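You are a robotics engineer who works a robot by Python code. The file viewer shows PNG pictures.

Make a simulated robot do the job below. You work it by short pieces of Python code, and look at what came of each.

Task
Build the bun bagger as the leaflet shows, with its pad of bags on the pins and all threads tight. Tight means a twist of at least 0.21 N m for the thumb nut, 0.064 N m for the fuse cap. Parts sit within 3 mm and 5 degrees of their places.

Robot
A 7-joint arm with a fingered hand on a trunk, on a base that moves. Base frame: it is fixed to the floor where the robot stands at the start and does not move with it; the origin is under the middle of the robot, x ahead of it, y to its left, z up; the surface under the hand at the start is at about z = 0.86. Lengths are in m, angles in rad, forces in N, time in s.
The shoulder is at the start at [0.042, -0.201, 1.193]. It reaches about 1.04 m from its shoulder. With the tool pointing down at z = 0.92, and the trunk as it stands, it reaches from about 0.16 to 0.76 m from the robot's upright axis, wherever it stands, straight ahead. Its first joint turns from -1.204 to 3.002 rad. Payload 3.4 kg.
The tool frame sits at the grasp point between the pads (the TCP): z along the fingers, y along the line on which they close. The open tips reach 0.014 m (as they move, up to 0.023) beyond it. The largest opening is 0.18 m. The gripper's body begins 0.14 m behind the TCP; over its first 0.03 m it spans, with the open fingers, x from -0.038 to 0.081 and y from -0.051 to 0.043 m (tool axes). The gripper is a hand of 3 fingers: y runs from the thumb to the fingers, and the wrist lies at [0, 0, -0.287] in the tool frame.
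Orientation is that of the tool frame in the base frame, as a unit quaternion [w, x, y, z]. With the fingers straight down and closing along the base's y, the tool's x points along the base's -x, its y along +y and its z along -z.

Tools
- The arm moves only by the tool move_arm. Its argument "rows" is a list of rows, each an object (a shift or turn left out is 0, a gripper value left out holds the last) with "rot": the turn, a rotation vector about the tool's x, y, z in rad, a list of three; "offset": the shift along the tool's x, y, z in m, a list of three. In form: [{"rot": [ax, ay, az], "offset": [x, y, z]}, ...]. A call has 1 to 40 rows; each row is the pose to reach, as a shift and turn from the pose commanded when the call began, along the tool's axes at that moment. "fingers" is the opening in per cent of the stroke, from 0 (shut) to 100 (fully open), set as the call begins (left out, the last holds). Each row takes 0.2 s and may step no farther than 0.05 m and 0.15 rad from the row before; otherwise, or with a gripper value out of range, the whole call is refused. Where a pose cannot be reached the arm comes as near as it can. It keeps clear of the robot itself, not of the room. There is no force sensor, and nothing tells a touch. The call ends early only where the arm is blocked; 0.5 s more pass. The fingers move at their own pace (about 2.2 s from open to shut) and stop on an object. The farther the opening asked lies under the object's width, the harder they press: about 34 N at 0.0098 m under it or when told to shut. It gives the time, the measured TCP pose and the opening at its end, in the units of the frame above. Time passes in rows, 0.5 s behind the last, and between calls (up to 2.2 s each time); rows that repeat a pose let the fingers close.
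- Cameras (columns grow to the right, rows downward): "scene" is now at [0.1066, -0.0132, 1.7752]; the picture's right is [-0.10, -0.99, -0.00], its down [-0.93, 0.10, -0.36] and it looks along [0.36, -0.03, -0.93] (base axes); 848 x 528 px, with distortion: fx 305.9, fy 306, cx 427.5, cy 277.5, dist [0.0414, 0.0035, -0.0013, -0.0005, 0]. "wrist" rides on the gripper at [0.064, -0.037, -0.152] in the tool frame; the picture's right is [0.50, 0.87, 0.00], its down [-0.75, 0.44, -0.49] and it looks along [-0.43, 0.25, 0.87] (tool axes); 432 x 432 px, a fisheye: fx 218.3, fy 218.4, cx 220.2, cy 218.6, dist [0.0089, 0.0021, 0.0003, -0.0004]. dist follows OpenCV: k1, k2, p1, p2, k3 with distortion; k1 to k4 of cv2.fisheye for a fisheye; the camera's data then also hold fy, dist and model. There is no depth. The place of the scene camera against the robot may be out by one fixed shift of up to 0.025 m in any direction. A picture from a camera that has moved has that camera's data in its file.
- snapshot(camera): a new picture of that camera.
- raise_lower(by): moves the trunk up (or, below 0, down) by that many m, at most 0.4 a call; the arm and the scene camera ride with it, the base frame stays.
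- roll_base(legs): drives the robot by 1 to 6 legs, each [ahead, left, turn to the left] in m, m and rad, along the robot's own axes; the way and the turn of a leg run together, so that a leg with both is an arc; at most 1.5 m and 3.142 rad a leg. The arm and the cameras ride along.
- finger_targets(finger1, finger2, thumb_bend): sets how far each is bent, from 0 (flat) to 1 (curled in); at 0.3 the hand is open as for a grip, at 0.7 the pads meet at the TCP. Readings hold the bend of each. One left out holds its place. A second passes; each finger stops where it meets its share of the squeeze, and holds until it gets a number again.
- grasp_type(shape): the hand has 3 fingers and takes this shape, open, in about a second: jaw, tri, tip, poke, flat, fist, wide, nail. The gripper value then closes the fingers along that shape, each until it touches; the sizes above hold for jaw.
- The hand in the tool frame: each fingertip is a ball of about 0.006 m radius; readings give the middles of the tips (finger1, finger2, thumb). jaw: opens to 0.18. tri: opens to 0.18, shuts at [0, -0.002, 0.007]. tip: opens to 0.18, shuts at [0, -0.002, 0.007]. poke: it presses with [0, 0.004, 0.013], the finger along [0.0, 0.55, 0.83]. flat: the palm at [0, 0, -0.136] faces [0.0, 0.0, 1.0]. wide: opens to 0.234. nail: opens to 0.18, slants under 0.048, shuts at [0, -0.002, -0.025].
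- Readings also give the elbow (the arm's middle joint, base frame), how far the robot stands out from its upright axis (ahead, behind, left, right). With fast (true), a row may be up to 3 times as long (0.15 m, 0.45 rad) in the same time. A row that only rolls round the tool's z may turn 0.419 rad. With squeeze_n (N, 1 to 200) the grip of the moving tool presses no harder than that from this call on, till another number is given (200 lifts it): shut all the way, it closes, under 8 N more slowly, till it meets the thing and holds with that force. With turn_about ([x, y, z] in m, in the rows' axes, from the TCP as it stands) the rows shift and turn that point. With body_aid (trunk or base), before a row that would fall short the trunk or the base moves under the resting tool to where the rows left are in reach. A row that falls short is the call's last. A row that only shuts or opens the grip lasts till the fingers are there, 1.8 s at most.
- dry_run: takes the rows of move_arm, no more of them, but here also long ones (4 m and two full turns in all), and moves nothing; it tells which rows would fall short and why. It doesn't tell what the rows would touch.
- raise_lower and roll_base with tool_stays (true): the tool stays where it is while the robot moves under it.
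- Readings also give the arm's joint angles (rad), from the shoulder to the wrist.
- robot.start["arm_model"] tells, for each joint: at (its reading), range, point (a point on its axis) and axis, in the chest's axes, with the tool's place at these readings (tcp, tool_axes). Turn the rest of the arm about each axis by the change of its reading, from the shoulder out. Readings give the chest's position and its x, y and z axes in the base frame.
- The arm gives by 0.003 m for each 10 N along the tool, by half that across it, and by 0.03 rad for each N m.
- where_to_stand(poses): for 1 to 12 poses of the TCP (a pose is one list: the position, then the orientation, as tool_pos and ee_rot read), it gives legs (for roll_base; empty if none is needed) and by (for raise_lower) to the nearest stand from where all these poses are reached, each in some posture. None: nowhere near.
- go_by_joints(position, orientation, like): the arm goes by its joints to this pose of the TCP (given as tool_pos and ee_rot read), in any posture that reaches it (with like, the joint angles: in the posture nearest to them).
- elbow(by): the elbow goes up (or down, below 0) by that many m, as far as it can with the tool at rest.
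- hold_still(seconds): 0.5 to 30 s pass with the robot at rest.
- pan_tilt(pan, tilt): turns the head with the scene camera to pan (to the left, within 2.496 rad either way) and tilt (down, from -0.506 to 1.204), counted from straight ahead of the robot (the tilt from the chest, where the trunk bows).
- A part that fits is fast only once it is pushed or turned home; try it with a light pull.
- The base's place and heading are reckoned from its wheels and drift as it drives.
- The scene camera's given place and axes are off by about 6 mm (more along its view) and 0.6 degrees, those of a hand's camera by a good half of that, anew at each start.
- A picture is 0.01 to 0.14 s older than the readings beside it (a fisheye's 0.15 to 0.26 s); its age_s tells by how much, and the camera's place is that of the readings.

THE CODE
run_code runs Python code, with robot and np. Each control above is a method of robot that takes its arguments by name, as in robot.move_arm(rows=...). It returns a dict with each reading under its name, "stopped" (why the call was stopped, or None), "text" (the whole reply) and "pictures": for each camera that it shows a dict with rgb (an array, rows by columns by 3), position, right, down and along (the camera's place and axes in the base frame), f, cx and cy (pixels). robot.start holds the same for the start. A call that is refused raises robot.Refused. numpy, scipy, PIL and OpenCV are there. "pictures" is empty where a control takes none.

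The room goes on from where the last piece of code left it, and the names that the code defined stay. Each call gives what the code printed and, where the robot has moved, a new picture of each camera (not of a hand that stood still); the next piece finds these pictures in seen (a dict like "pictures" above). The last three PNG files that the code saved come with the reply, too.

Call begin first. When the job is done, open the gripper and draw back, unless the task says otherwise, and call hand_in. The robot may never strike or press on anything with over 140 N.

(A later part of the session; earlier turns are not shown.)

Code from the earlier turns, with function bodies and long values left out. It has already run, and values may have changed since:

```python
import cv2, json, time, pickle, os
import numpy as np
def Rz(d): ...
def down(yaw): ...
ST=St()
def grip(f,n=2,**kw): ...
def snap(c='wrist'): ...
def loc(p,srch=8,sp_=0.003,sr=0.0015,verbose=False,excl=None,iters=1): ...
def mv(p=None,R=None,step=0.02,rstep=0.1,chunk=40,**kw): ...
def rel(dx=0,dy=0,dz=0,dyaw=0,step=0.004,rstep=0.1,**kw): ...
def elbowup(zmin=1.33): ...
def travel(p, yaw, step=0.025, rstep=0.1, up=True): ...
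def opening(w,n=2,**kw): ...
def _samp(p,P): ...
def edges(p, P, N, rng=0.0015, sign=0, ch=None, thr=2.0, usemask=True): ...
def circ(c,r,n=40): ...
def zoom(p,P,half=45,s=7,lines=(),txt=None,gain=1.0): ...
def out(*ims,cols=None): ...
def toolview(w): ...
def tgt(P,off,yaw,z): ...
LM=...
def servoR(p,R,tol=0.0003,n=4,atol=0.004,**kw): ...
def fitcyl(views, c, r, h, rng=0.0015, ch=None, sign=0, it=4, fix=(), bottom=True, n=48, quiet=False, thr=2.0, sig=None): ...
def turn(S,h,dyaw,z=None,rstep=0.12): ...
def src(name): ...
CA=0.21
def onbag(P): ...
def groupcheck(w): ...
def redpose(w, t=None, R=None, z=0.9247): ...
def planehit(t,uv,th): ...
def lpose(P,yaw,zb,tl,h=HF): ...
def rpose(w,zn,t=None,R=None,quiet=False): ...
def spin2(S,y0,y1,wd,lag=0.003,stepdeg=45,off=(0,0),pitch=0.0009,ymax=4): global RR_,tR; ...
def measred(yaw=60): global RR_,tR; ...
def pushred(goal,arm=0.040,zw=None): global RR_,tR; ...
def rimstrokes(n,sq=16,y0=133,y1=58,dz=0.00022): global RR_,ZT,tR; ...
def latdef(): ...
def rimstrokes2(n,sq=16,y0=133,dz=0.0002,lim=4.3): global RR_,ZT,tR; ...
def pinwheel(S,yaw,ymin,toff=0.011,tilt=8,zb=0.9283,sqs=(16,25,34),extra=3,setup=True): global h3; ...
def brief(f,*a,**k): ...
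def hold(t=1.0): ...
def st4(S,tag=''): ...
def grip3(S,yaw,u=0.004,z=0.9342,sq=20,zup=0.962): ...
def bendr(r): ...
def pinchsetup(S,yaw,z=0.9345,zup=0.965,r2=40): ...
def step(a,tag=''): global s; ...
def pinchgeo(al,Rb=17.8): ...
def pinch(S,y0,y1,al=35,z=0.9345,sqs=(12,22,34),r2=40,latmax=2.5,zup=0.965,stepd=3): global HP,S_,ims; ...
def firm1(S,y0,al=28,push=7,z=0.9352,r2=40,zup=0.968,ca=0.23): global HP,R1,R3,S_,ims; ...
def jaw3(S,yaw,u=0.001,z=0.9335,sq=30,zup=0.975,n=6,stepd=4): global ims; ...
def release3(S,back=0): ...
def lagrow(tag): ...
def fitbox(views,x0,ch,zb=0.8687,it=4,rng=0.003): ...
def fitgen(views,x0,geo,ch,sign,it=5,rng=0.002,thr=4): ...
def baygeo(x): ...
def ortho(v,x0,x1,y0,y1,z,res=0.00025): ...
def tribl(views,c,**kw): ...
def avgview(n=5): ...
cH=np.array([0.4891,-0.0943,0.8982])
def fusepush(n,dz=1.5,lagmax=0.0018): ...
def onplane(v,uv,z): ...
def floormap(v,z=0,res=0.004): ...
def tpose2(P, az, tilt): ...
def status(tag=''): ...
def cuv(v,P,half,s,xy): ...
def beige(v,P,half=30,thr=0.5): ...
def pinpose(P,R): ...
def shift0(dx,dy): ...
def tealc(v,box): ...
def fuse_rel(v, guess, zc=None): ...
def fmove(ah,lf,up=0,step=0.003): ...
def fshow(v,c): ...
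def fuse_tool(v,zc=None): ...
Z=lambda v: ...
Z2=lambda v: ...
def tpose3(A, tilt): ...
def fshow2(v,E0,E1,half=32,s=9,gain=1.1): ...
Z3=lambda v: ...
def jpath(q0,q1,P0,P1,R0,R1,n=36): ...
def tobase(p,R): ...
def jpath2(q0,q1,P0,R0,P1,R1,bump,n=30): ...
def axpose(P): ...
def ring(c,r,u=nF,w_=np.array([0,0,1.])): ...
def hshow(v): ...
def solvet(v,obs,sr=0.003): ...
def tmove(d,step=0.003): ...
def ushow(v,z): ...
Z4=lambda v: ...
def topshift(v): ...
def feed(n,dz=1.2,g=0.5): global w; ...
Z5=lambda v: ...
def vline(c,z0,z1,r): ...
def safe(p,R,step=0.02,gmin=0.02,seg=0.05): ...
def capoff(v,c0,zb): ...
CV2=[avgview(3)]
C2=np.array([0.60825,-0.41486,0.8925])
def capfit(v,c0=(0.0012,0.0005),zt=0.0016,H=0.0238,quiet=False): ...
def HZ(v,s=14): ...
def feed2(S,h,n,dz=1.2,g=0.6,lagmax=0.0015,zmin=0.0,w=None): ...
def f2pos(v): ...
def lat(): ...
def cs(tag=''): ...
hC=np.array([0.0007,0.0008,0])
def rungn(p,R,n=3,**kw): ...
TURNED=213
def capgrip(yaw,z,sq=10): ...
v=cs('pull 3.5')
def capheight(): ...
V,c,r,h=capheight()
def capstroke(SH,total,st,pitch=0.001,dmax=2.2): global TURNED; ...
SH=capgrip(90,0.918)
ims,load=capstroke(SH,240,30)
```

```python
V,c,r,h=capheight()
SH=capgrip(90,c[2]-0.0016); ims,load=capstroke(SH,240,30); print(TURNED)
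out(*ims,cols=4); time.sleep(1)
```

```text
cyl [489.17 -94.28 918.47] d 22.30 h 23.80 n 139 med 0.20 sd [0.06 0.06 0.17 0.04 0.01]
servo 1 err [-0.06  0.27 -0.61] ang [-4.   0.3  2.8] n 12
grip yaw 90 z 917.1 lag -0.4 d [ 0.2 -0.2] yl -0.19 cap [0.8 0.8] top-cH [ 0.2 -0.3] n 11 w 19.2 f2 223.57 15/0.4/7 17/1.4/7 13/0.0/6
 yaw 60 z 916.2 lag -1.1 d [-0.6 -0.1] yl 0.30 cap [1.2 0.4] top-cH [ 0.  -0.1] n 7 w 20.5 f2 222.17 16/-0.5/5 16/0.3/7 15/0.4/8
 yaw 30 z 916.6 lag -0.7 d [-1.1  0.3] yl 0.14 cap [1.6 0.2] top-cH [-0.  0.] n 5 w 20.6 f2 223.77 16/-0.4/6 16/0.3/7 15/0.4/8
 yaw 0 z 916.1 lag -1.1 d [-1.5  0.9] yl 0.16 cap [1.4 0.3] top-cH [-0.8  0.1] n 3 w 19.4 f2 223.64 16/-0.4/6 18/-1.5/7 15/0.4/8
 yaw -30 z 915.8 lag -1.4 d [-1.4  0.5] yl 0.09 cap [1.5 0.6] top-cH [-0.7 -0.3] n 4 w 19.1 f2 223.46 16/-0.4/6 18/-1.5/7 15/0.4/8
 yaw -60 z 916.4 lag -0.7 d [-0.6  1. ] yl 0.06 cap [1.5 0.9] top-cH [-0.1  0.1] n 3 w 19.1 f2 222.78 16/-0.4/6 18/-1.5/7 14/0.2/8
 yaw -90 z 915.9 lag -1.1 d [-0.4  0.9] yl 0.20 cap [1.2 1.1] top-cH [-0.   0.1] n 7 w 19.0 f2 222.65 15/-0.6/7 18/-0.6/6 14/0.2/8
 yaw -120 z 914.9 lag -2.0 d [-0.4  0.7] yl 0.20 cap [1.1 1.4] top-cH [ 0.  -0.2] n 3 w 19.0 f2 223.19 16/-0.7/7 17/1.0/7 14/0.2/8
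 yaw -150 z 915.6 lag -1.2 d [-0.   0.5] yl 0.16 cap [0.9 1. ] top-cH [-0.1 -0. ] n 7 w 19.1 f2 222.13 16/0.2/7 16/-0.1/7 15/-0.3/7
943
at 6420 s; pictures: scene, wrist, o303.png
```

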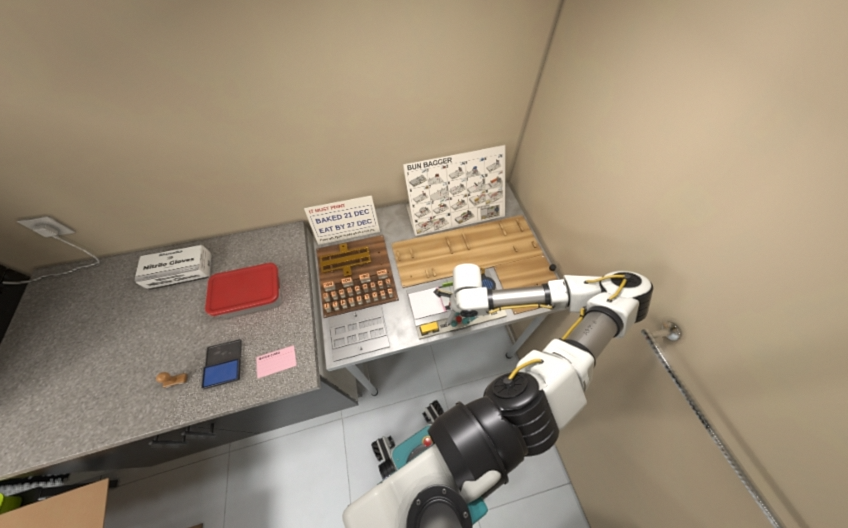

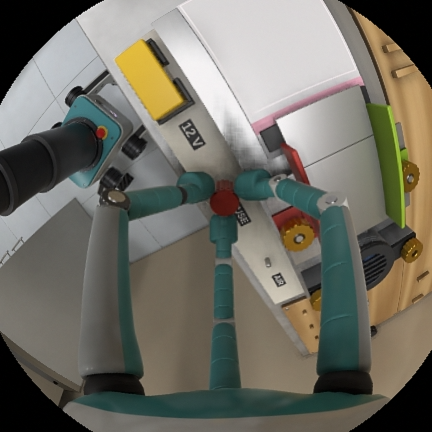

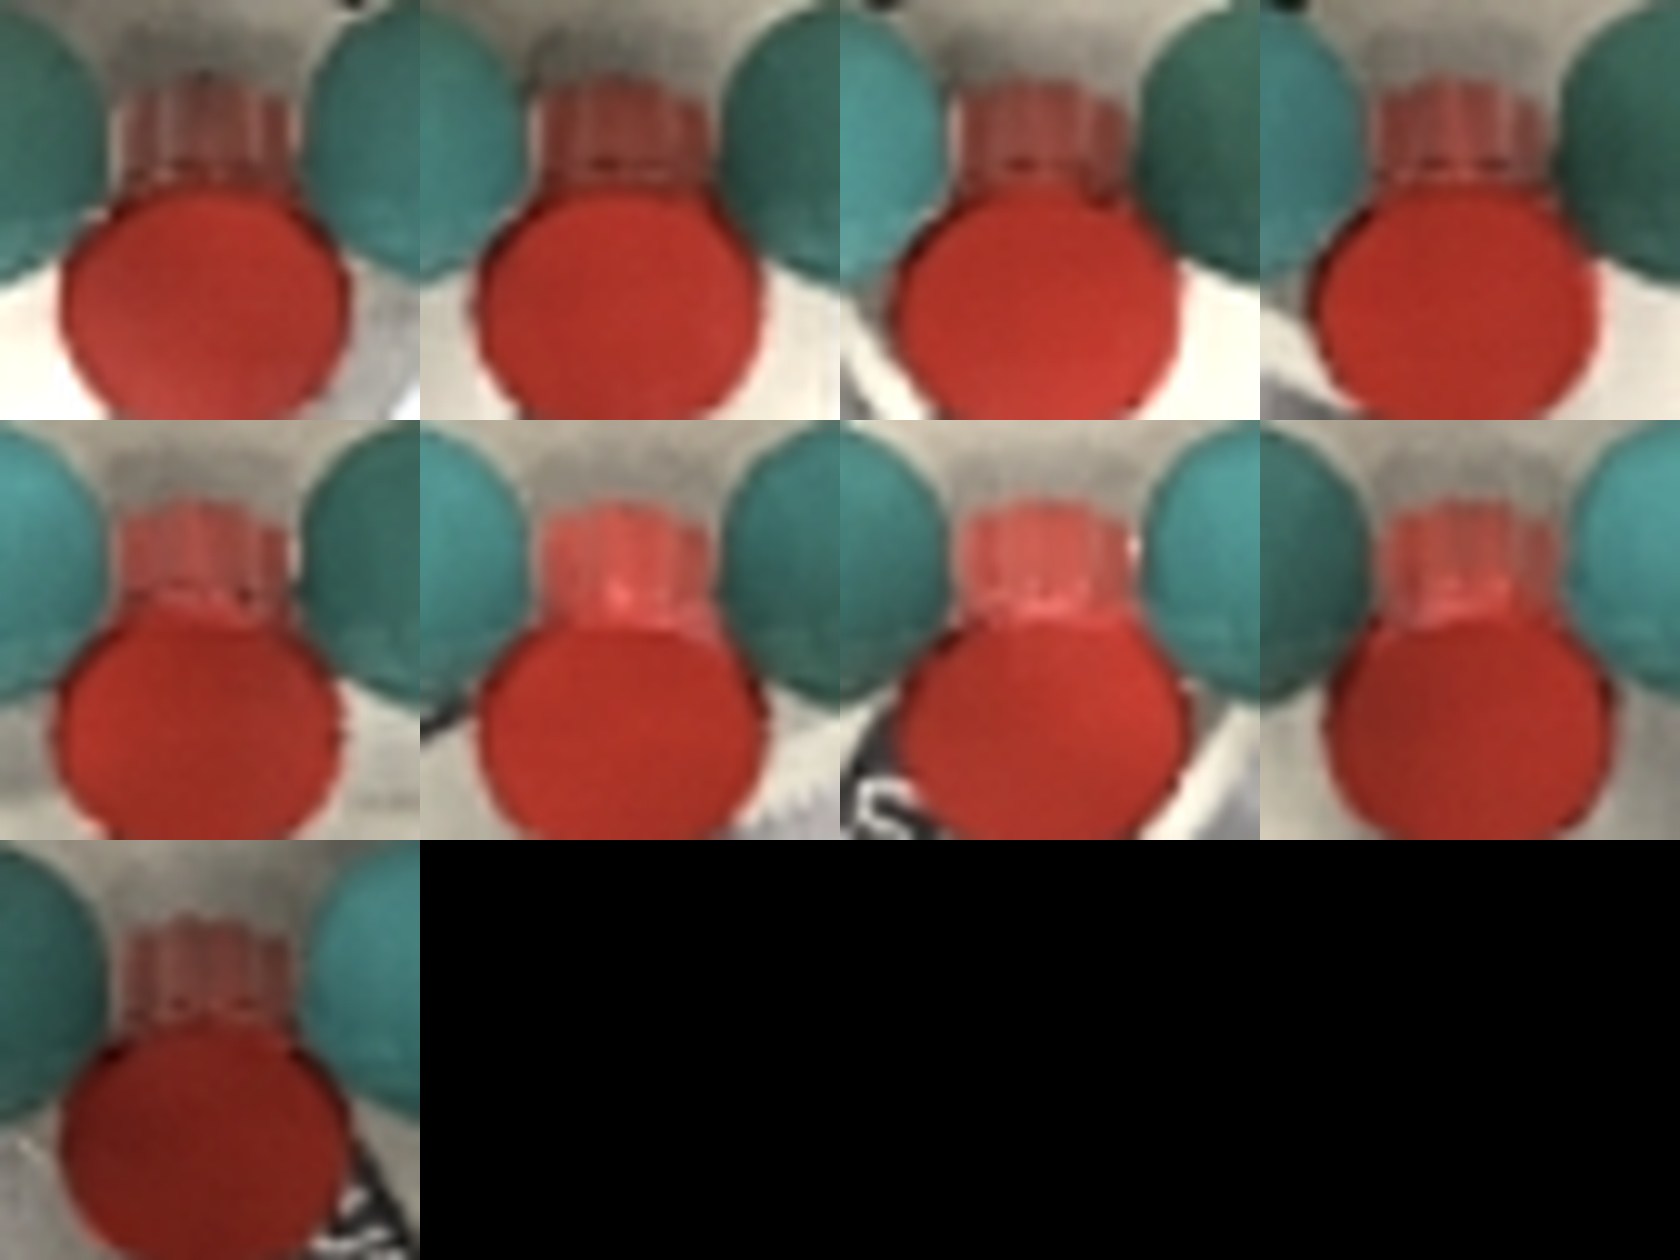

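```python
V,c,r,h=capheight()
SH=capgrip(90,c[2]-0.0019); ims,load=capstroke(SH,240,30,pitch=0.0014); print(TURNED)
out(*ims,cols=4); time.sleep(1)
```

```text
cyl [489.25 -94.3  917.28] d 22.37 h 23.80 n 140 med 0.20 sd [0.06 0.06 0.17 0.04 0.01]
servo 2 err [-0.7   0.25 -0.95] ang [ 0.5 -5.3 -1.7] n 10
grip yaw 90 z 916.0 lag -0.3 d [ 0.1 -0.5] yl 0.03 cap [1.2 1.4] top-cH [ 0.2 -0.2] n 11 w 18.3 f2 223.26 16/0.1/7 17/0.1/7 14/-0.2/7
 yaw 60 z 915.6 lag -0.7 d [-0.7 -0.4] yl 0.20 cap [1.2 1.1] top-cH [-0.  -0.1] n 6 w 18.2 f2 222.94 15/-1.0/7 17/1.3/7 14/-0.2/7
 yaw 30 z 915.7 lag -0.4 d [-0.6 -0.3] yl 0.05 cap [1.6 1.2] top-cH [0.7 0.2] n 6 w 18.6 f2 224.60 17/-0.1/7 17/1.3/7 14/-0.2/7
 yaw 0 z 915.6 lag -0.4 d [-1.7  0.2] yl 0.15 cap [1.2 1.2] top-cH [-0.5  0.3] n 3 w 18.4 f2 224.50 15/0.1/7 17/1.3/7 14/-0.2/7
 yaw -30 z 914.9 lag -0.9 d [-1.8 -0.4] yl 0.24 cap [0.6 1.1] top-cH [-1.  -0.4] n 6 w 18.3 f2 225.19 16/0.9/7 17/0.6/7 14/-0.2/7
 yaw -60 z 915.2 lag -0.5 d [-1.1  0.3] yl 0.24 cap [1.  1.2] top-cH [0.1 0. ] n 2 w 18.0 f2 223.49 14/1.9/7 16/-0.1/7 14/-0.2/7
 yaw -90 z 915.0 lag -0.7 d [-0.2  2.5] yl 0.23 cap [3.2 0.4] top-cH [ 0.  -0.3] n 10 w 17.6 f2 225.54 14/1.3/7 17/1.7/8 15/0.3/7
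load 227.19806600323852
1123
at 6463 s; pictures: scene, wrist, o304.png
```

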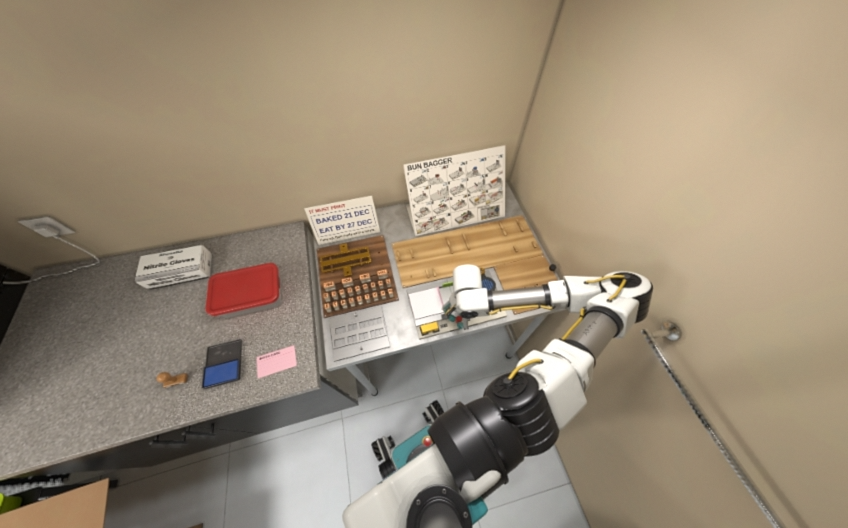

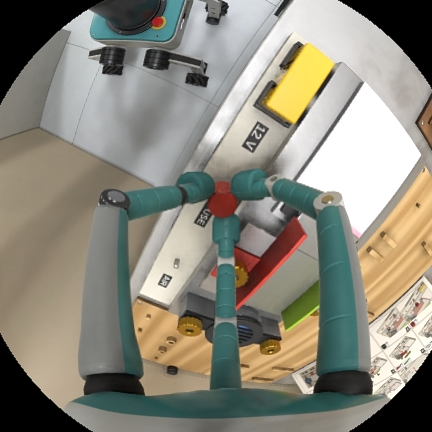

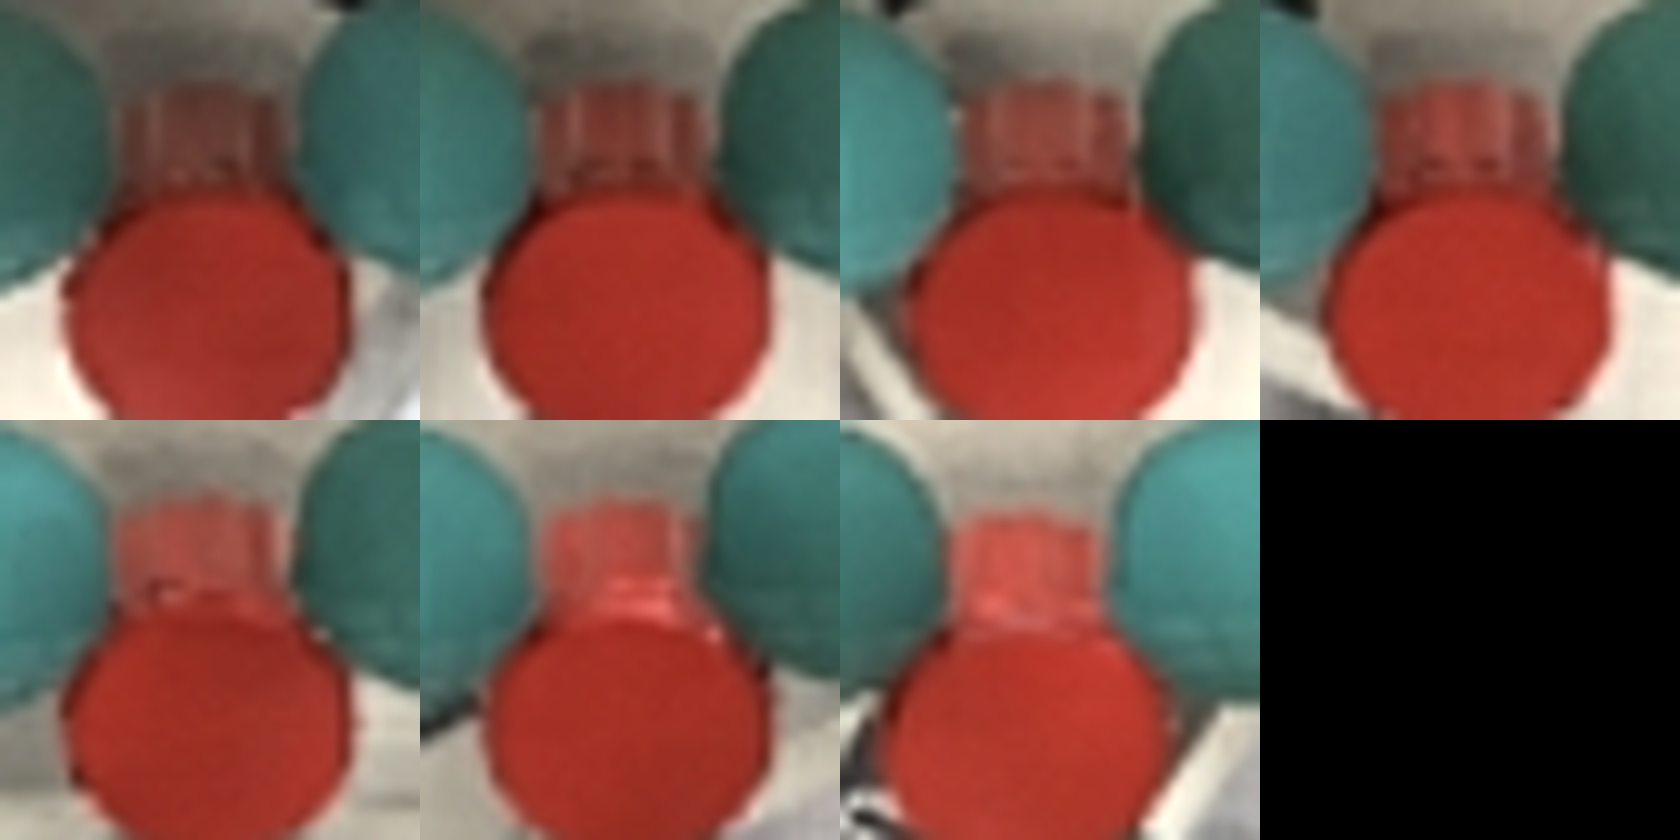

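```python
print('CA',CA)
ZT=0.9167
def ribs(v,ax=None):
    t=toolview(v); ct,cc=capfit(v,quiet=True); a=np.radians(np.arange(172,249,0.5)); zs=np.arange(-0.019,-0.008,0.001)
    P=np.stack([cc[0]+0.0112*np.cos(a)[:,None]+0*zs,cc[1]+0.0112*np.sin(a)[:,None]+0*zs,0*a[:,None]+zs],-1)
    im,mk=_samp(t,P); g=np.log(10+im.mean(2)).mean(1); g=g-np.polyval(np.polyfit(a,g,3),a); return a,g
def strip(v):
    a,g=ribs(v); return cv2.resize(np.clip(128+g*900,0,255).astype(np.uint8)[None],(616,40),interpolation=cv2.INTER_LINEAR)[...,None].repeat(3,2)
v=avgview(6); S_=[strip(v)]; ims=[Z4(v)]
for k in range(6):
    turn(SH,hC,-5); TURNED+=5; cs(); v=avgview(6); S_.append(strip(v)); ims.append(Z4(v))
    if ST.w<0.015: break
out(*ims,cols=4); out(np.vstack(S_)); time.sleep(1)
```

```text
CA 0.21
 yaw -95 z 914.8 lag -0.8 d [2.4 0.4] yl -0.07 cap [ 2.  -1.8] top-cH [ 0.4 -0.9] n 9 w 18.0 f2 225.42 12/-7.1/6 14/2.6/7 17/-0.7/7
 yaw -100 z 915.4 lag -0.3 d [ 3.  -0.5] yl -0.12 cap [ 1.5 -1.4] top-cH [ 1.4 -1.1] n 8 w 17.9 f2 226.01 12/-3.6/7 13/3.5/7 18/0.4/8
 yaw -105 z 915.2 lag -0.4 d [ 3.1 -1.4] yl -0.12 cap [ 1.  -0.4] top-cH [ 2.6 -1.5] n 7 w 19.7 f2 226.73 13/-2.6/6 14/-0.4/7 18/0.0/7
 yaw -110 z 914.9 lag -0.7 d [ 2.  -2.4] yl 0.02 cap [-0.9 -2.5] top-cH [0.1 0. ] n 4 w 19.8 f2 222.86 15/-1.6/7 13/0.4/7 18/0.0/7
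 yaw -115 z 913.9 lag -1.8 d [ 1.2 -2.9] yl 0.14 cap [-1.4 -2. ] top-cH [ 0.2 -0.1] n 4 w 20.6 f2 223.25 15/-0.4/7 13/0.4/7 18/0.0/7
 yaw -120 z 915.0 lag -0.6 d [-0.2 -3.1] yl 0.16 cap [-1.9 -1.1] top-cH [ 0.1 -0.1] n 3 w 20.6 f2 218.48 16/-1.0/7 13/-3.4/7 16/-0.6/7
at 6475 s; pictures: scene, wrist, o305.png, o306.png
```

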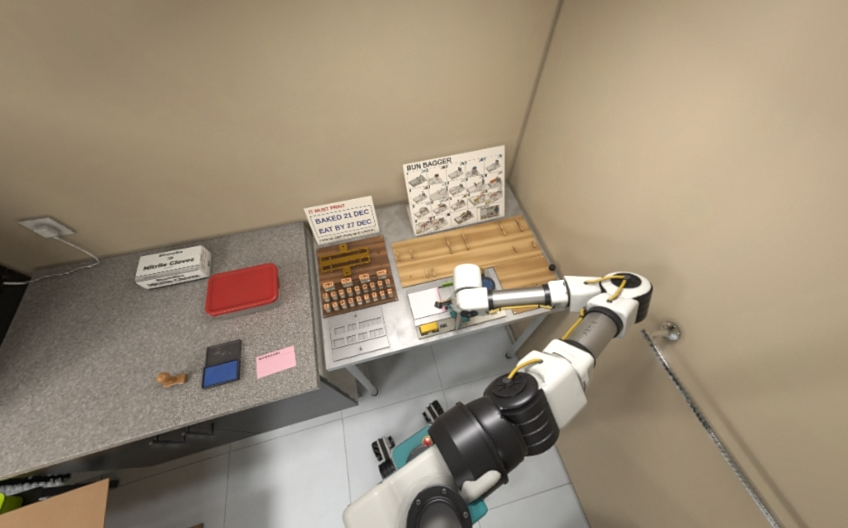

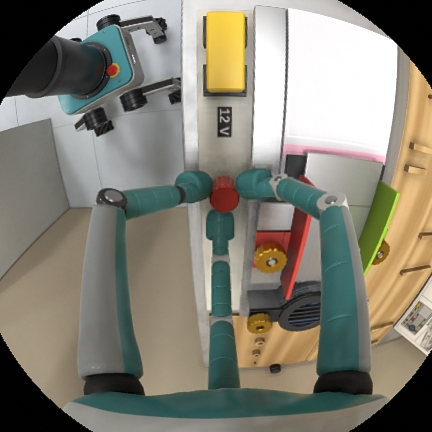

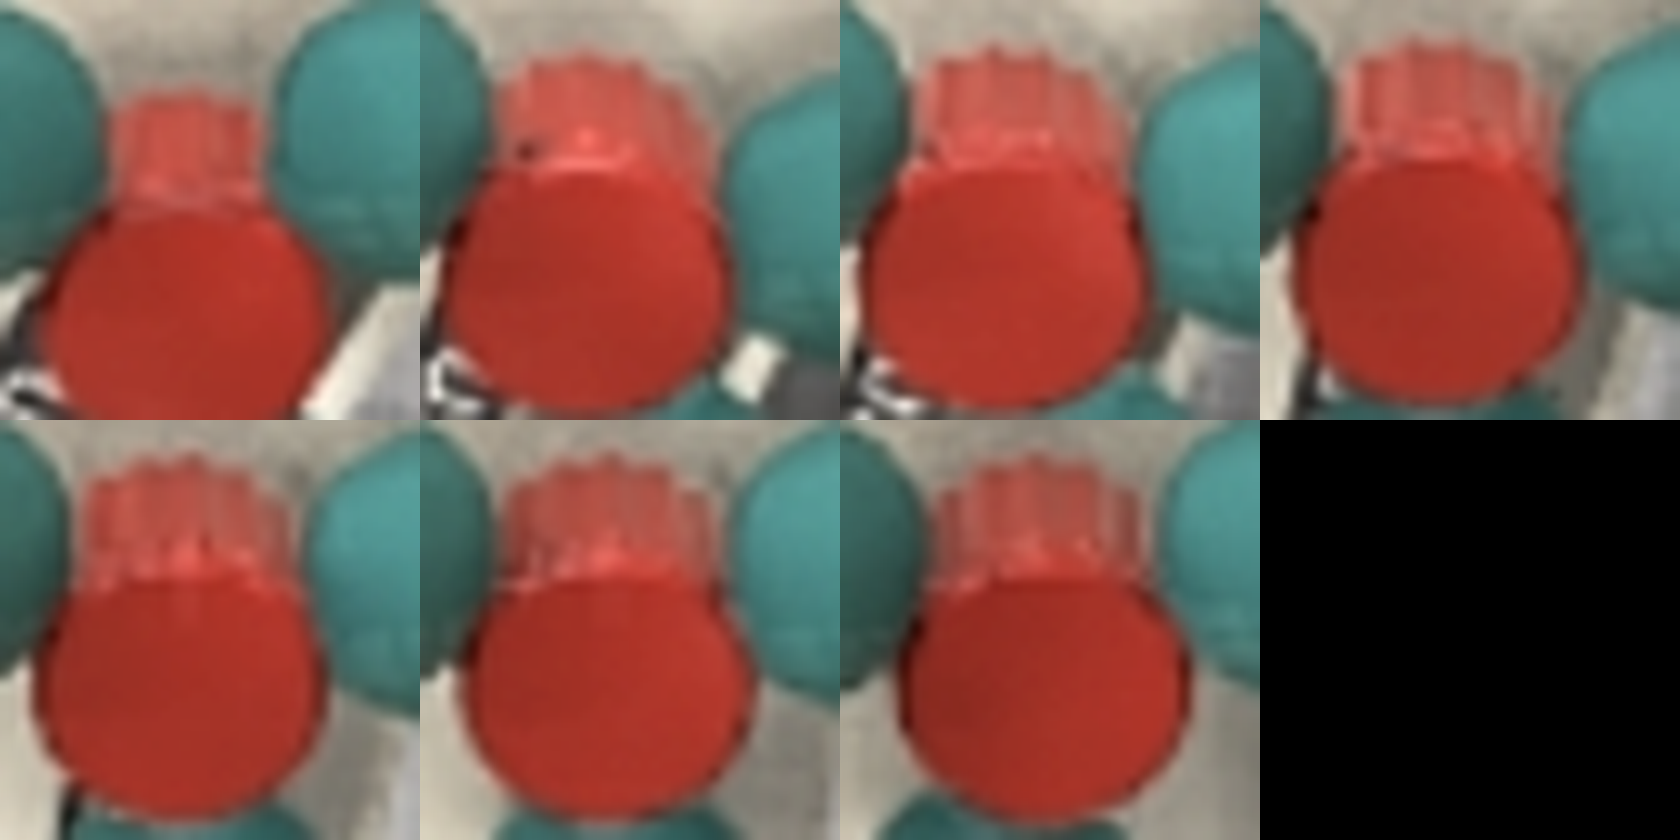

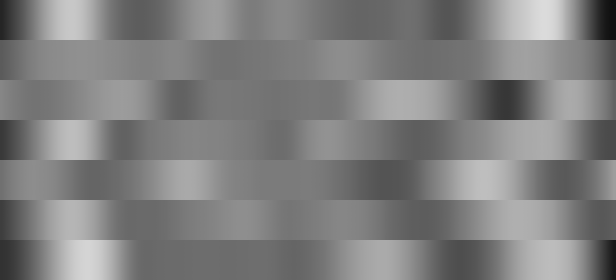

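```python
def ribview(yaw=-100,z=0.926):
    opening(0.040,n=2); mv([ST.cp_[0],ST.cp_[1],max(ST.cp_[2],0.935)],step=0.005); travel(tgt(cH,hC,yaw,0.935),yaw); mv(tgt(cH,hC,yaw,z),yaw,step=0.005)
    return avgview(10)
def ribprof(v,zt,zs=(-0.021,-0.008),r=0.0112,half=55):
    th0=np.degrees(np.arctan2(*(v['position']-cH)[[1,0]])); a=np.radians(np.arange(th0-half,th0+half,0.5)); Z=zt+np.arange(zs[0],zs[1],0.001)
    c,_,_=fitcyl(v,[cH[0],cH[1],zt],0.0111,0.0238,rng=0.0015,fix=('z','h','r'),quiet=True)
    P=np.stack([c[0]+r*np.cos(a)[:,None]+0*Z,c[1]+r*np.sin(a)[:,None]+0*Z,0*a[:,None]+Z],-1)
    im,mk=_samp(v,P); g=np.log(10+im[...,1:].mean(2)).mean(1); g=g-np.polyval(np.polyfit(a-a.mean(),g,4),a-a.mean())
    # lower rim outline
    N=np.c_[np.cos(a),np.sin(a),0*a]; d,s=edges(v,c+r*N-[0,0,0.0238],N,0.0015,ch=[0,.5,.5],sign=1,usemask=False); d=d-np.polyval(np.polyfit(a-a.mean(),d,2),a-a.mean())
    return a,g,d
def spec(a,g): 
    W=np.hanning(len(a)); return {n:(g*W*np.exp(1j*n*a)).sum()/W.sum() for n in range(10,27)}
R1=ribview(); a,g,d=ribprof(R1,ZT)
print({n:round(abs(f)*1000) for n,f in spec(a,g).items()}); print({n:round(abs(f)*1e6) for n,f in spec(a,d).items()})
out(zoom(R1,[cH[0],cH[1],0.906],22,20,gain=1.4)); time.sleep(1)
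```

```text
{10: 9, 11: 12, 12: 14, 13: 12, 14: 8, 15: 5, 16: 10, 17: 16, 18: 19, 19: 19, 20: 17, 21: 12, 22: 8, 23: 6, 24: 6, 25: 6, 26: 6}
{10: 25, 11: 32, 12: 68, 13: 102, 14: 129, 15: 144, 16: 145, 17: 131, 18: 106, 19: 74, 20: 42, 21: 14, 22: 10, 23: 25, 24: 36, 25: 45, 26: 53}
at 6482 s; pictures: scene, wrist, o307.png
```

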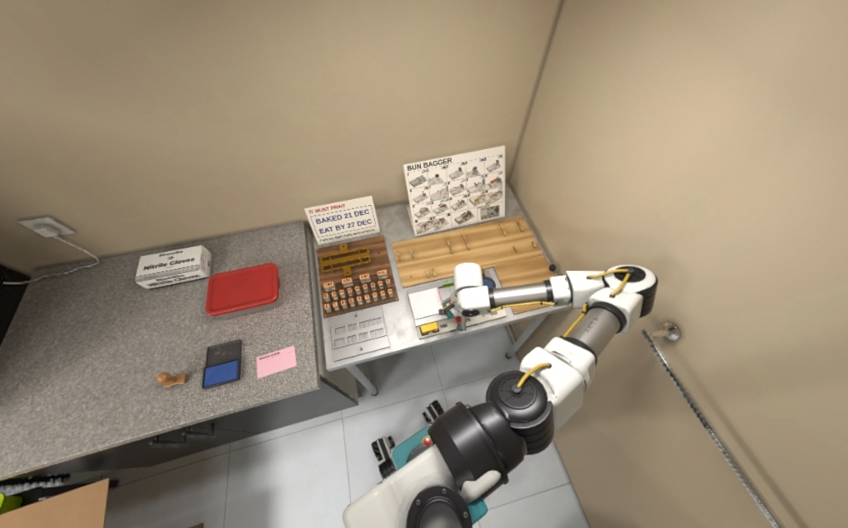

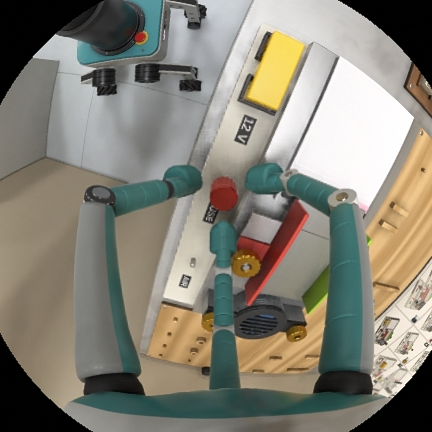

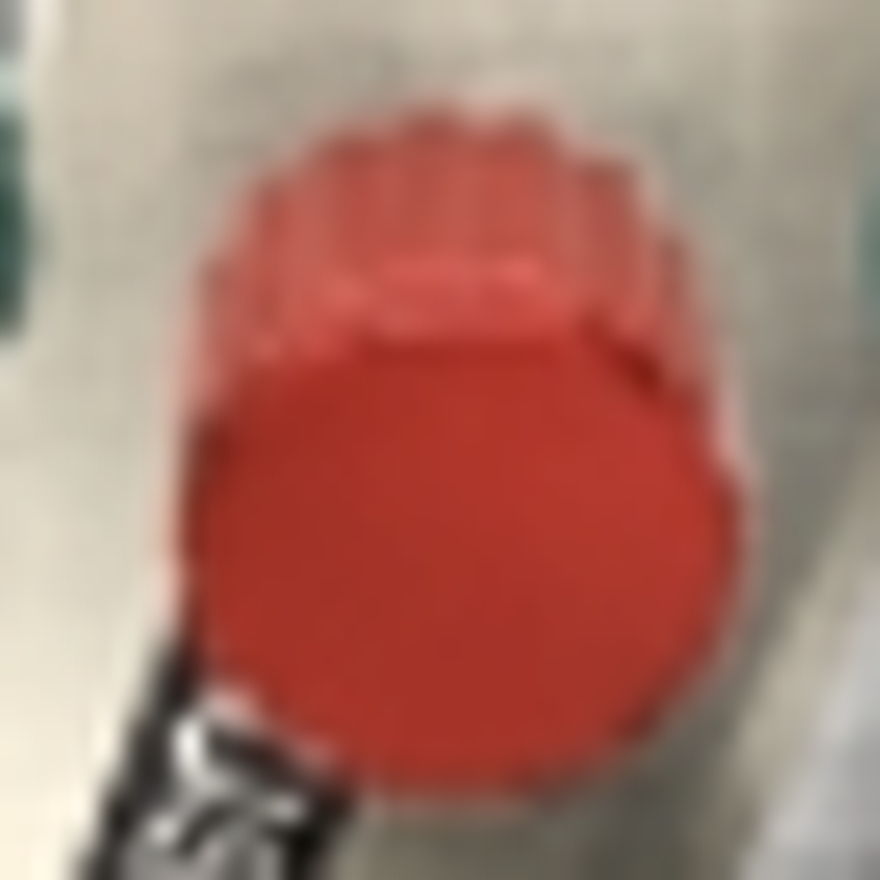

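```python
def ribph(v,half=55):
    a,g,d=ribprof(v,ZT,half=half); f=spec(a,d)[16]; return (np.degrees(np.angle(f))/16)%22.5,abs(f)*1e6
print('R1',ribph(R1),ribph(R1,35))
opening(0.034,n=1); mv([ST.cp_[0],ST.cp_[1],0.94],step=0.005); travel(tgt(cH,hC,90,0.94),90); elbowup(1.33)
R2=ribview(90); print('R2',ribph(R2),ribph(R2,35))
SH=capgrip(90,0.9135,sq=16); hold(1); v=cs('grip'); v=avgview(5); print('   ribs',np.round(ribph(v,33),1)); d0=v['tp']-ST.cp_; ims=[Z4(v)]
for k in range(7):
    turn(SH,hC,-4); cs(); v=avgview(5); F=Rz(-ST.yaw)@(v['tp']-ST.cp_-d0)*1000/CA; print('   ribs',np.round(ribph(v,33),1),'F',F.round(0)); ims.append(Z4(v))
    if ST.w<0.014: break
out(*ims,cols=4); time.sleep(1)
```

```text
R1 (np.float64(2.581267076239927), np.float64(145.1644571006149)) (np.float64(2.5834870185611143), np.float64(149.49119487168042))
R2 (np.float64(0.5809663307040597), np.float64(155.5254009266094)) (np.float64(0.12614651392813742), np.float64(131.79264182770135))
servo 0 err [-0.17  0.44  0.33] ang [-1.1  1.7  0.9] n 10
grip yaw 90 z 912.4 lag -0.8 d [ 0.8 -0.7] yl -0.08 cap [2.9 2.4] top-cH [-0.7  1.1] n 9 w 19.1 f2 223.06 15/0.1/7 17/-0.4/7 13/0.1/7
   ribs [ 4.4 65.7]
 yaw 86 z 912.6 lag -0.6 d [ 0.6 -0.2] yl 0.45 cap [2.4 2.2] top-cH [-0.5  1.2] n 10 w 18.7 f2 224.06 15/-0.4/7 17/1.5/7 14/0.2/6
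   ribs [  0.6 156.9] F [3. 1. 2.]
 yaw 82 z 912.2 lag -1.0 d [ 0.3 -0. ] yl 0.15 cap [2.2 2. ] top-cH [-0.5  1.2] n 8 w 19.8 f2 223.51 15/-0.1/8 16/1.3/7 13/0.0/6
   ribs [13.1 18.5] F [ 3.  3. -0.]
 yaw 78 z 911.9 lag -1.3 d [-0.  -0.1] yl 0.24 cap [2.3 1.9] top-cH [-0.6  1.2] n 6 w 19.2 f2 223.78 15/-0.1/8 15/1.3/7 14/-0.6/6
   ribs [  0.2 106.6] F [ 2.  4. -2.]
 yaw 74 z 912.0 lag -1.1 d [-0.2 -0.1] yl 0.40 cap [2.3 1.9] top-cH [-0.6  1.4] n 7 w 19.2 f2 223.79 15/0.6/6 15/1.3/7 14/-0.6/6
   ribs [ 5.5 48.1] F [ 2.  6. -1.]
 yaw 70 z 912.5 lag -0.7 d [-0.4  0.1] yl 0.73 cap [2.  1.5] top-cH [-0.5  1.1] n 6 w 19.2 f2 223.04 15/0.6/6 17/-0.0/6 14/-0.6/6
   ribs [20.5 82.8] F [2. 7. 1.]
 yaw 66 z 912.6 lag -0.6 d [-1.4 -1.4] yl 0.45 cap [4.  1.2] top-cH [-0.3  1.3] n 7 w 19.5 f2 222.77 14/0.1/6 18/0.3/6 14/-0.6/6
   ribs [ 10.5 201.5] F [-7.  8.  2.]
 yaw 62 z 911.1 lag -2.0 d [  0.6 -10.3] yl -0.25 cap [1.9 1.5] top-cH [ 0.7 -9.3] n 4 w 11.6 f2 229.14 10/-5.5/6 -0/-15.5/1 6/0.0/5
   ribs [  2.6 219.8] F [-38. -17.   2.]
at 6518 s; pictures: scene, wrist, o308.png
```

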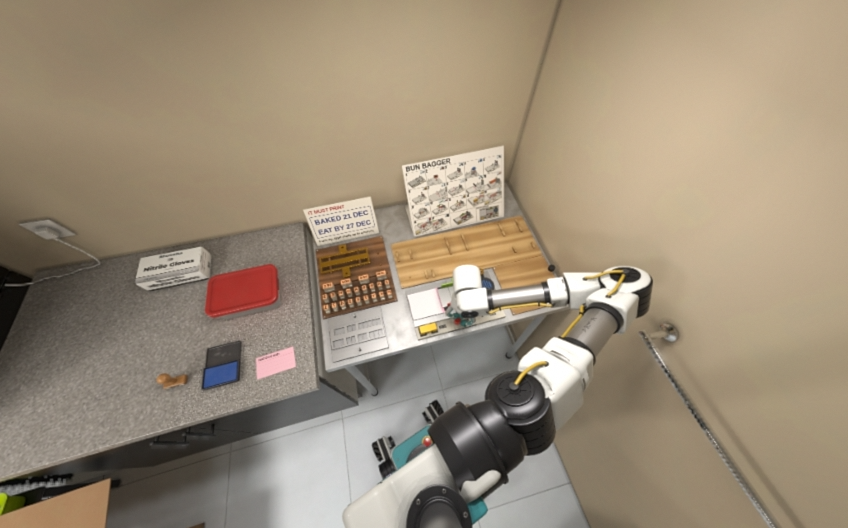

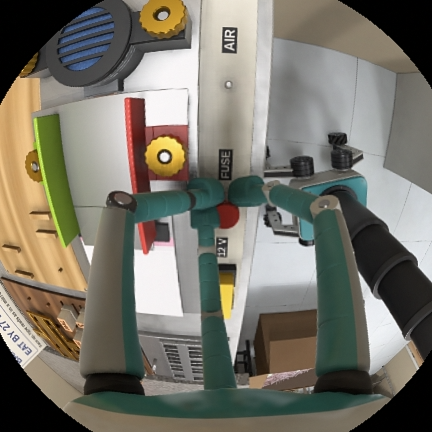

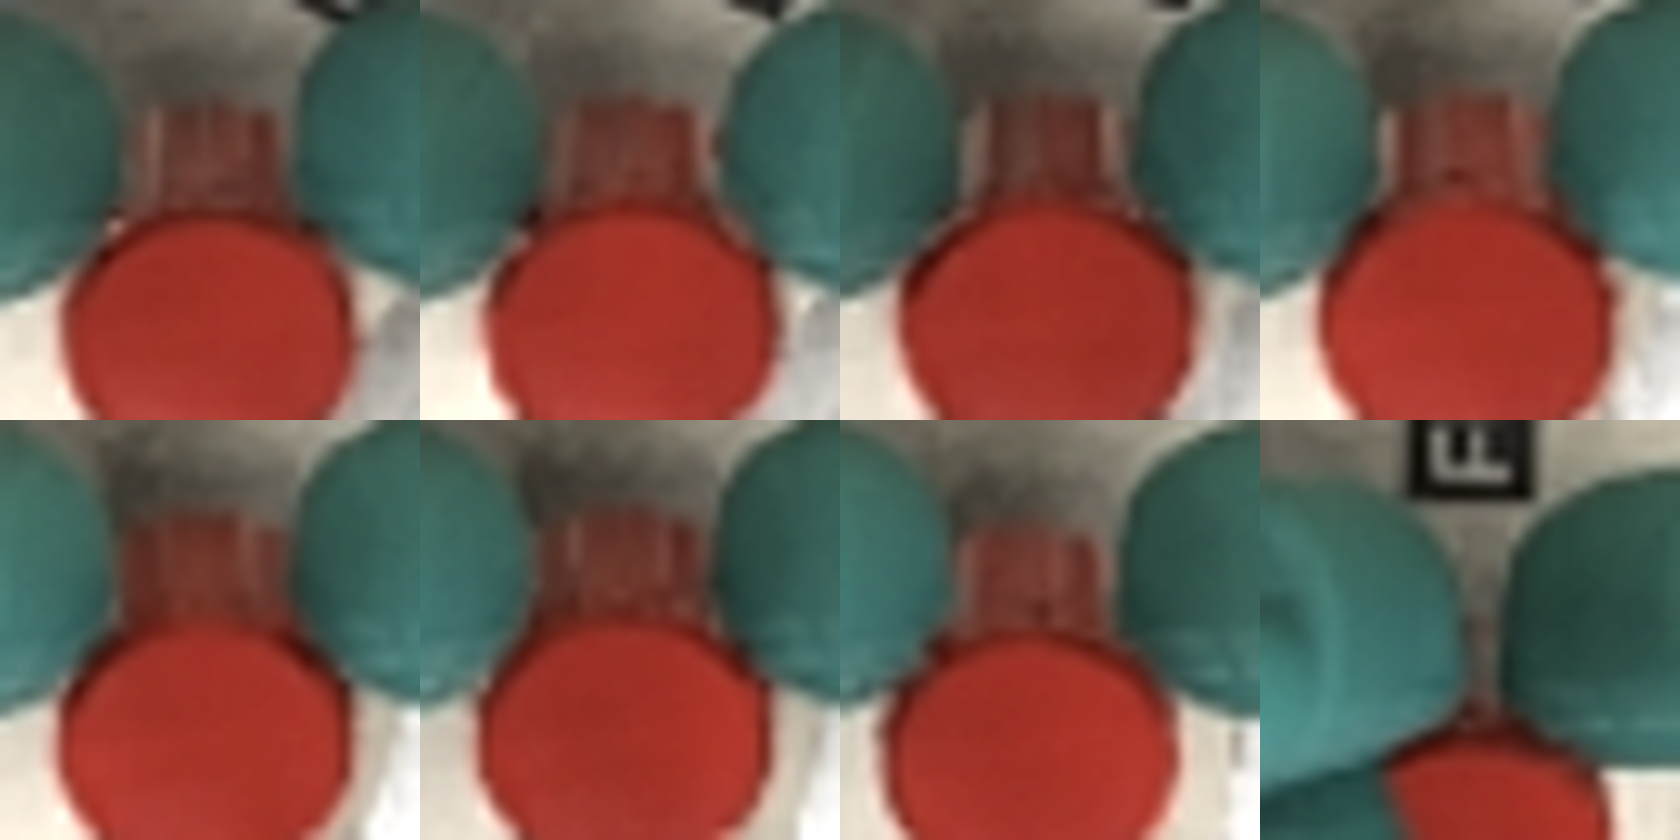

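```python
opening(0.036,n=3,squeeze_n=10); hold(1); print(ST.w,lat())
v=cs('open')
R3=ribview(90); print('R3',ribph(R3),ribph(R3,35))
R4=ribview(-100); print('R4',ribph(R4),ribph(R4,35))
V,c,r,h=capheight()
out(*[zoom(x,[cH[0],cH[1],0.906],22,12,gain=1.4) for x in (R2,R3,R1,R4)],cols=2); time.sleep(1)
```

```text
0.0369 24/0.0/7 24/-0.0/7 24/-0.5/7
open yaw 62 z 913.6 lag 0.4 d [-3.1  0.8] yl 0.09 cap [ 2.3 -1.8] top-cH [0.1 0.6] n 7 w 35.9 f2 222.36 24/0.0/7 24/-0.0/7 24/-0.5/7
R3 (np.float64(11.991388147620144), np.float64(61.71760796827846)) (np.float64(10.571650177443892), np.float64(179.9849330203423))
R4 (np.float64(16.405988912933488), np.float64(43.35835119200208)) (np.float64(13.390238717066016), np.float64(64.38593483815634))
cyl [489.31 -92.59 920.97] d 23.35 h 23.80 n 59 med 0.40 sd [0.11 0.11 0.3  0.08 0.01]
at 6558 s; pictures: scene, wrist, o309.png
```

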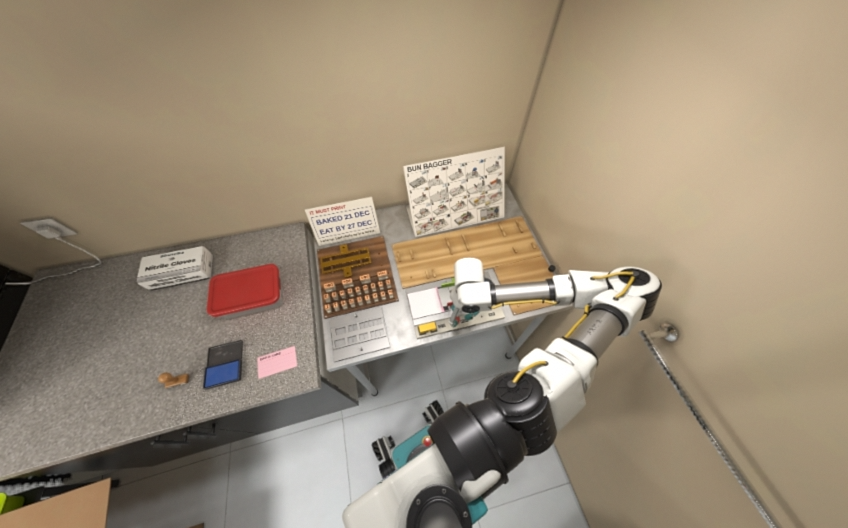

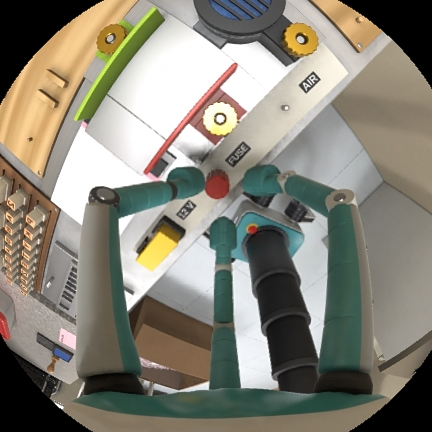

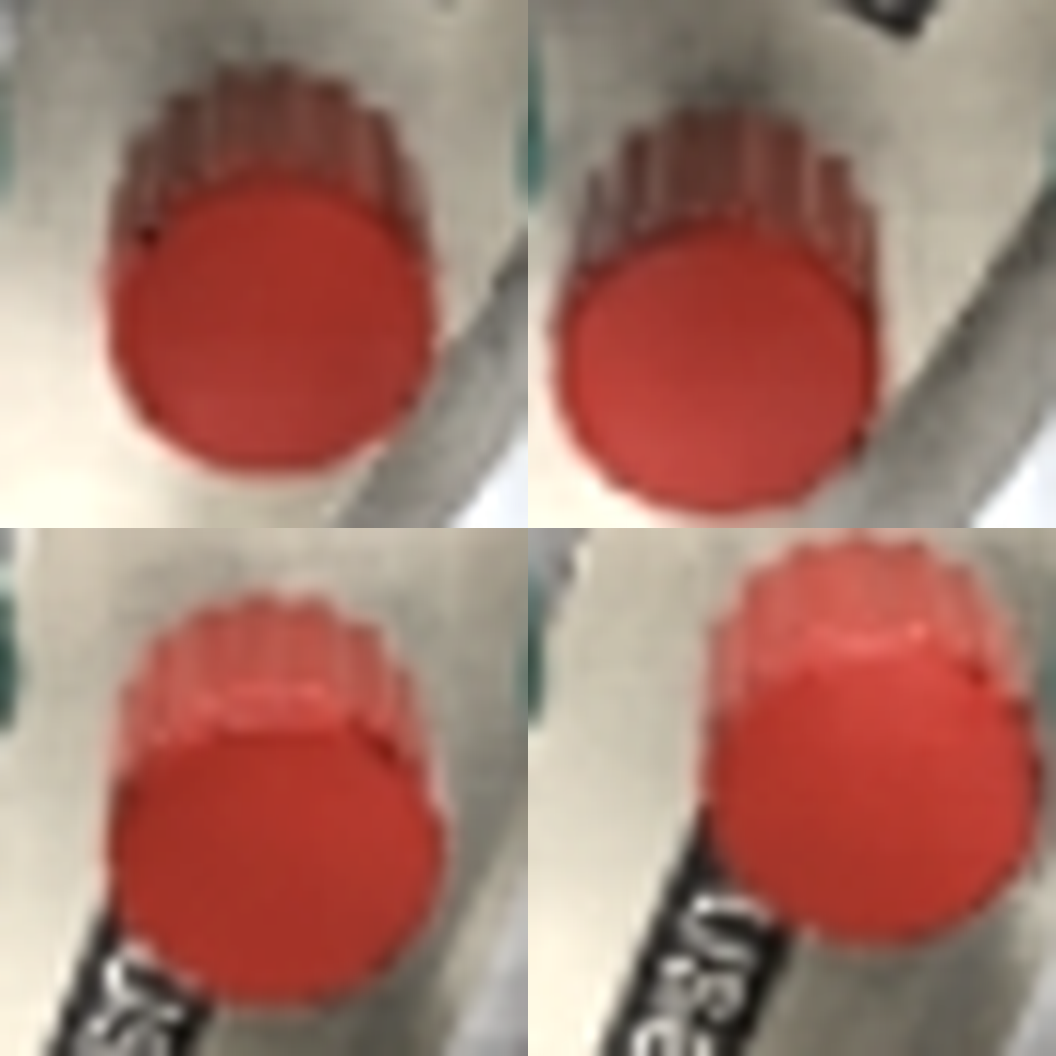

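```python
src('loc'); print([ (v['nl'],(v['dp']*1000).round(1)) for v in V+[R3,R4,R2]]); print(ST.r['robot x, y, heading']); print(len(LM), list(LM)[:60] if isinstance(LM,dict) else type(LM[0]))
```

```text
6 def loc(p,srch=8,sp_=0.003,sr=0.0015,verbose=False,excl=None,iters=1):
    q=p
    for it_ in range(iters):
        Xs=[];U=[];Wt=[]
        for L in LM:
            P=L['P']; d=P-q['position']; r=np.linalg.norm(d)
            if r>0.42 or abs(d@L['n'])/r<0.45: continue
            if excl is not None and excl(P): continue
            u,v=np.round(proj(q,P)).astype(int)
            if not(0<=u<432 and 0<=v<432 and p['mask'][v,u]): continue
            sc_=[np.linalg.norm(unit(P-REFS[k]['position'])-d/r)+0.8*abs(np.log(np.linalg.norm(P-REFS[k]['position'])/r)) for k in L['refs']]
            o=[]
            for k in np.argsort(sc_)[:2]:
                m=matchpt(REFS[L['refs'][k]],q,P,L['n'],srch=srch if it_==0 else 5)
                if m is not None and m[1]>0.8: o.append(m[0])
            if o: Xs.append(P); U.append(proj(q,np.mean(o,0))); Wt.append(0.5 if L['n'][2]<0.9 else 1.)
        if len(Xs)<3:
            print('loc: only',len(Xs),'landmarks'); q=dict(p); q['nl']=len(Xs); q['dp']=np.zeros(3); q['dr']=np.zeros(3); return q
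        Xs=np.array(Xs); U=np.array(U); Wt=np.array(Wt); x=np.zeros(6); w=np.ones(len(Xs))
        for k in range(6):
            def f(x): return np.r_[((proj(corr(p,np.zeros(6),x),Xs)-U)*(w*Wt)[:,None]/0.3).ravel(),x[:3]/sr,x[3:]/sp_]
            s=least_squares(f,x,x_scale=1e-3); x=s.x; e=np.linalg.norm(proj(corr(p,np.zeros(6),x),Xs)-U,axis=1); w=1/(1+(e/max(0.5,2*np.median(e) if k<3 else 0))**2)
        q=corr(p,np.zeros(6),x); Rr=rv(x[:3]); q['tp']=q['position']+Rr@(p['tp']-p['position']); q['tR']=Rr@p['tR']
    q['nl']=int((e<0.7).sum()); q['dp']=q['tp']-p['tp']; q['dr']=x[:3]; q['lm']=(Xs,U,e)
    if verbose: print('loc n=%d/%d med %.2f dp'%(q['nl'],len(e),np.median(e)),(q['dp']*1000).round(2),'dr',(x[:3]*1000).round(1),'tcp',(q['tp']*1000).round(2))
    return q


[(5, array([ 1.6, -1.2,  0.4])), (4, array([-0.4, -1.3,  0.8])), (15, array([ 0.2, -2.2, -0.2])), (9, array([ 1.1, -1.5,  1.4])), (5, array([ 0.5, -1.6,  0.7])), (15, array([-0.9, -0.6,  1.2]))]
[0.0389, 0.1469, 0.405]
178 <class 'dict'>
at 6558 s; pictures: none, as the robot has not moved
```

```python
travel([0.53,-0.12,1.0],0); elbowup(1.33); G=[]
for P,yw in [((0.56,-0.12,1.02),-60),((0.56,-0.22,1.02),20)]:
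    travel(P,yw); hold(1); p=snap(); q=loc(p,srch=14,sp_=0.01,sr=0.005,verbose=True); G.append(q)
    Xs,U,e=q['lm']
    for X,u,ee in zip(Xs,U,e):
        Y=onplane(q,u,X[2]); print((X*1000).round(0),'shift',((Y-X)[:2]*1000).round(1),'%.1f'%ee)
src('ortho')
```

```text
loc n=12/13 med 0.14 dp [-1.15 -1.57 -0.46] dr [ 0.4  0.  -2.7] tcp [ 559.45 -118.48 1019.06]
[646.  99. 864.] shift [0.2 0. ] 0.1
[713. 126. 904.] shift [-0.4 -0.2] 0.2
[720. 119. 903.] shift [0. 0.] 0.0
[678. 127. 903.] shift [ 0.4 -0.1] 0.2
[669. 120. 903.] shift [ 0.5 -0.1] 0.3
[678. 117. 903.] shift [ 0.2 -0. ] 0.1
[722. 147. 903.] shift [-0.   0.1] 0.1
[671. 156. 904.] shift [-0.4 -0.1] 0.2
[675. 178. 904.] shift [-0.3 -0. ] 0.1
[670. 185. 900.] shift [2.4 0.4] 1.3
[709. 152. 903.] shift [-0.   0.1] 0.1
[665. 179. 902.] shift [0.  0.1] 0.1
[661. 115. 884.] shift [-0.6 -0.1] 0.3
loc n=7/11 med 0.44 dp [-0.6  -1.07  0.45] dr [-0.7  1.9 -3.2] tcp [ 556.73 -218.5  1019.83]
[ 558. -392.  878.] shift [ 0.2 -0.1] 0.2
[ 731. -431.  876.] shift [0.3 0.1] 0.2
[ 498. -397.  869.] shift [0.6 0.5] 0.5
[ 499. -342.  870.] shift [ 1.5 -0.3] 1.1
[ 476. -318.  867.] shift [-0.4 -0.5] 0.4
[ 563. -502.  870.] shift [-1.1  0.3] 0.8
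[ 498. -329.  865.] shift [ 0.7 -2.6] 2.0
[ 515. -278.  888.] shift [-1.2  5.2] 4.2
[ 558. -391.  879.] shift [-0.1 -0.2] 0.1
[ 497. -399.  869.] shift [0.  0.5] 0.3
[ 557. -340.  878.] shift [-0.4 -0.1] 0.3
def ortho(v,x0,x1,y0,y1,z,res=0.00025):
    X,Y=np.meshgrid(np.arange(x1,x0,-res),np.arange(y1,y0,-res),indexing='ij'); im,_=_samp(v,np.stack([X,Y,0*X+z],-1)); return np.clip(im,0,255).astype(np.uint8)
at 6574 s; pictures: scene, wrist
```

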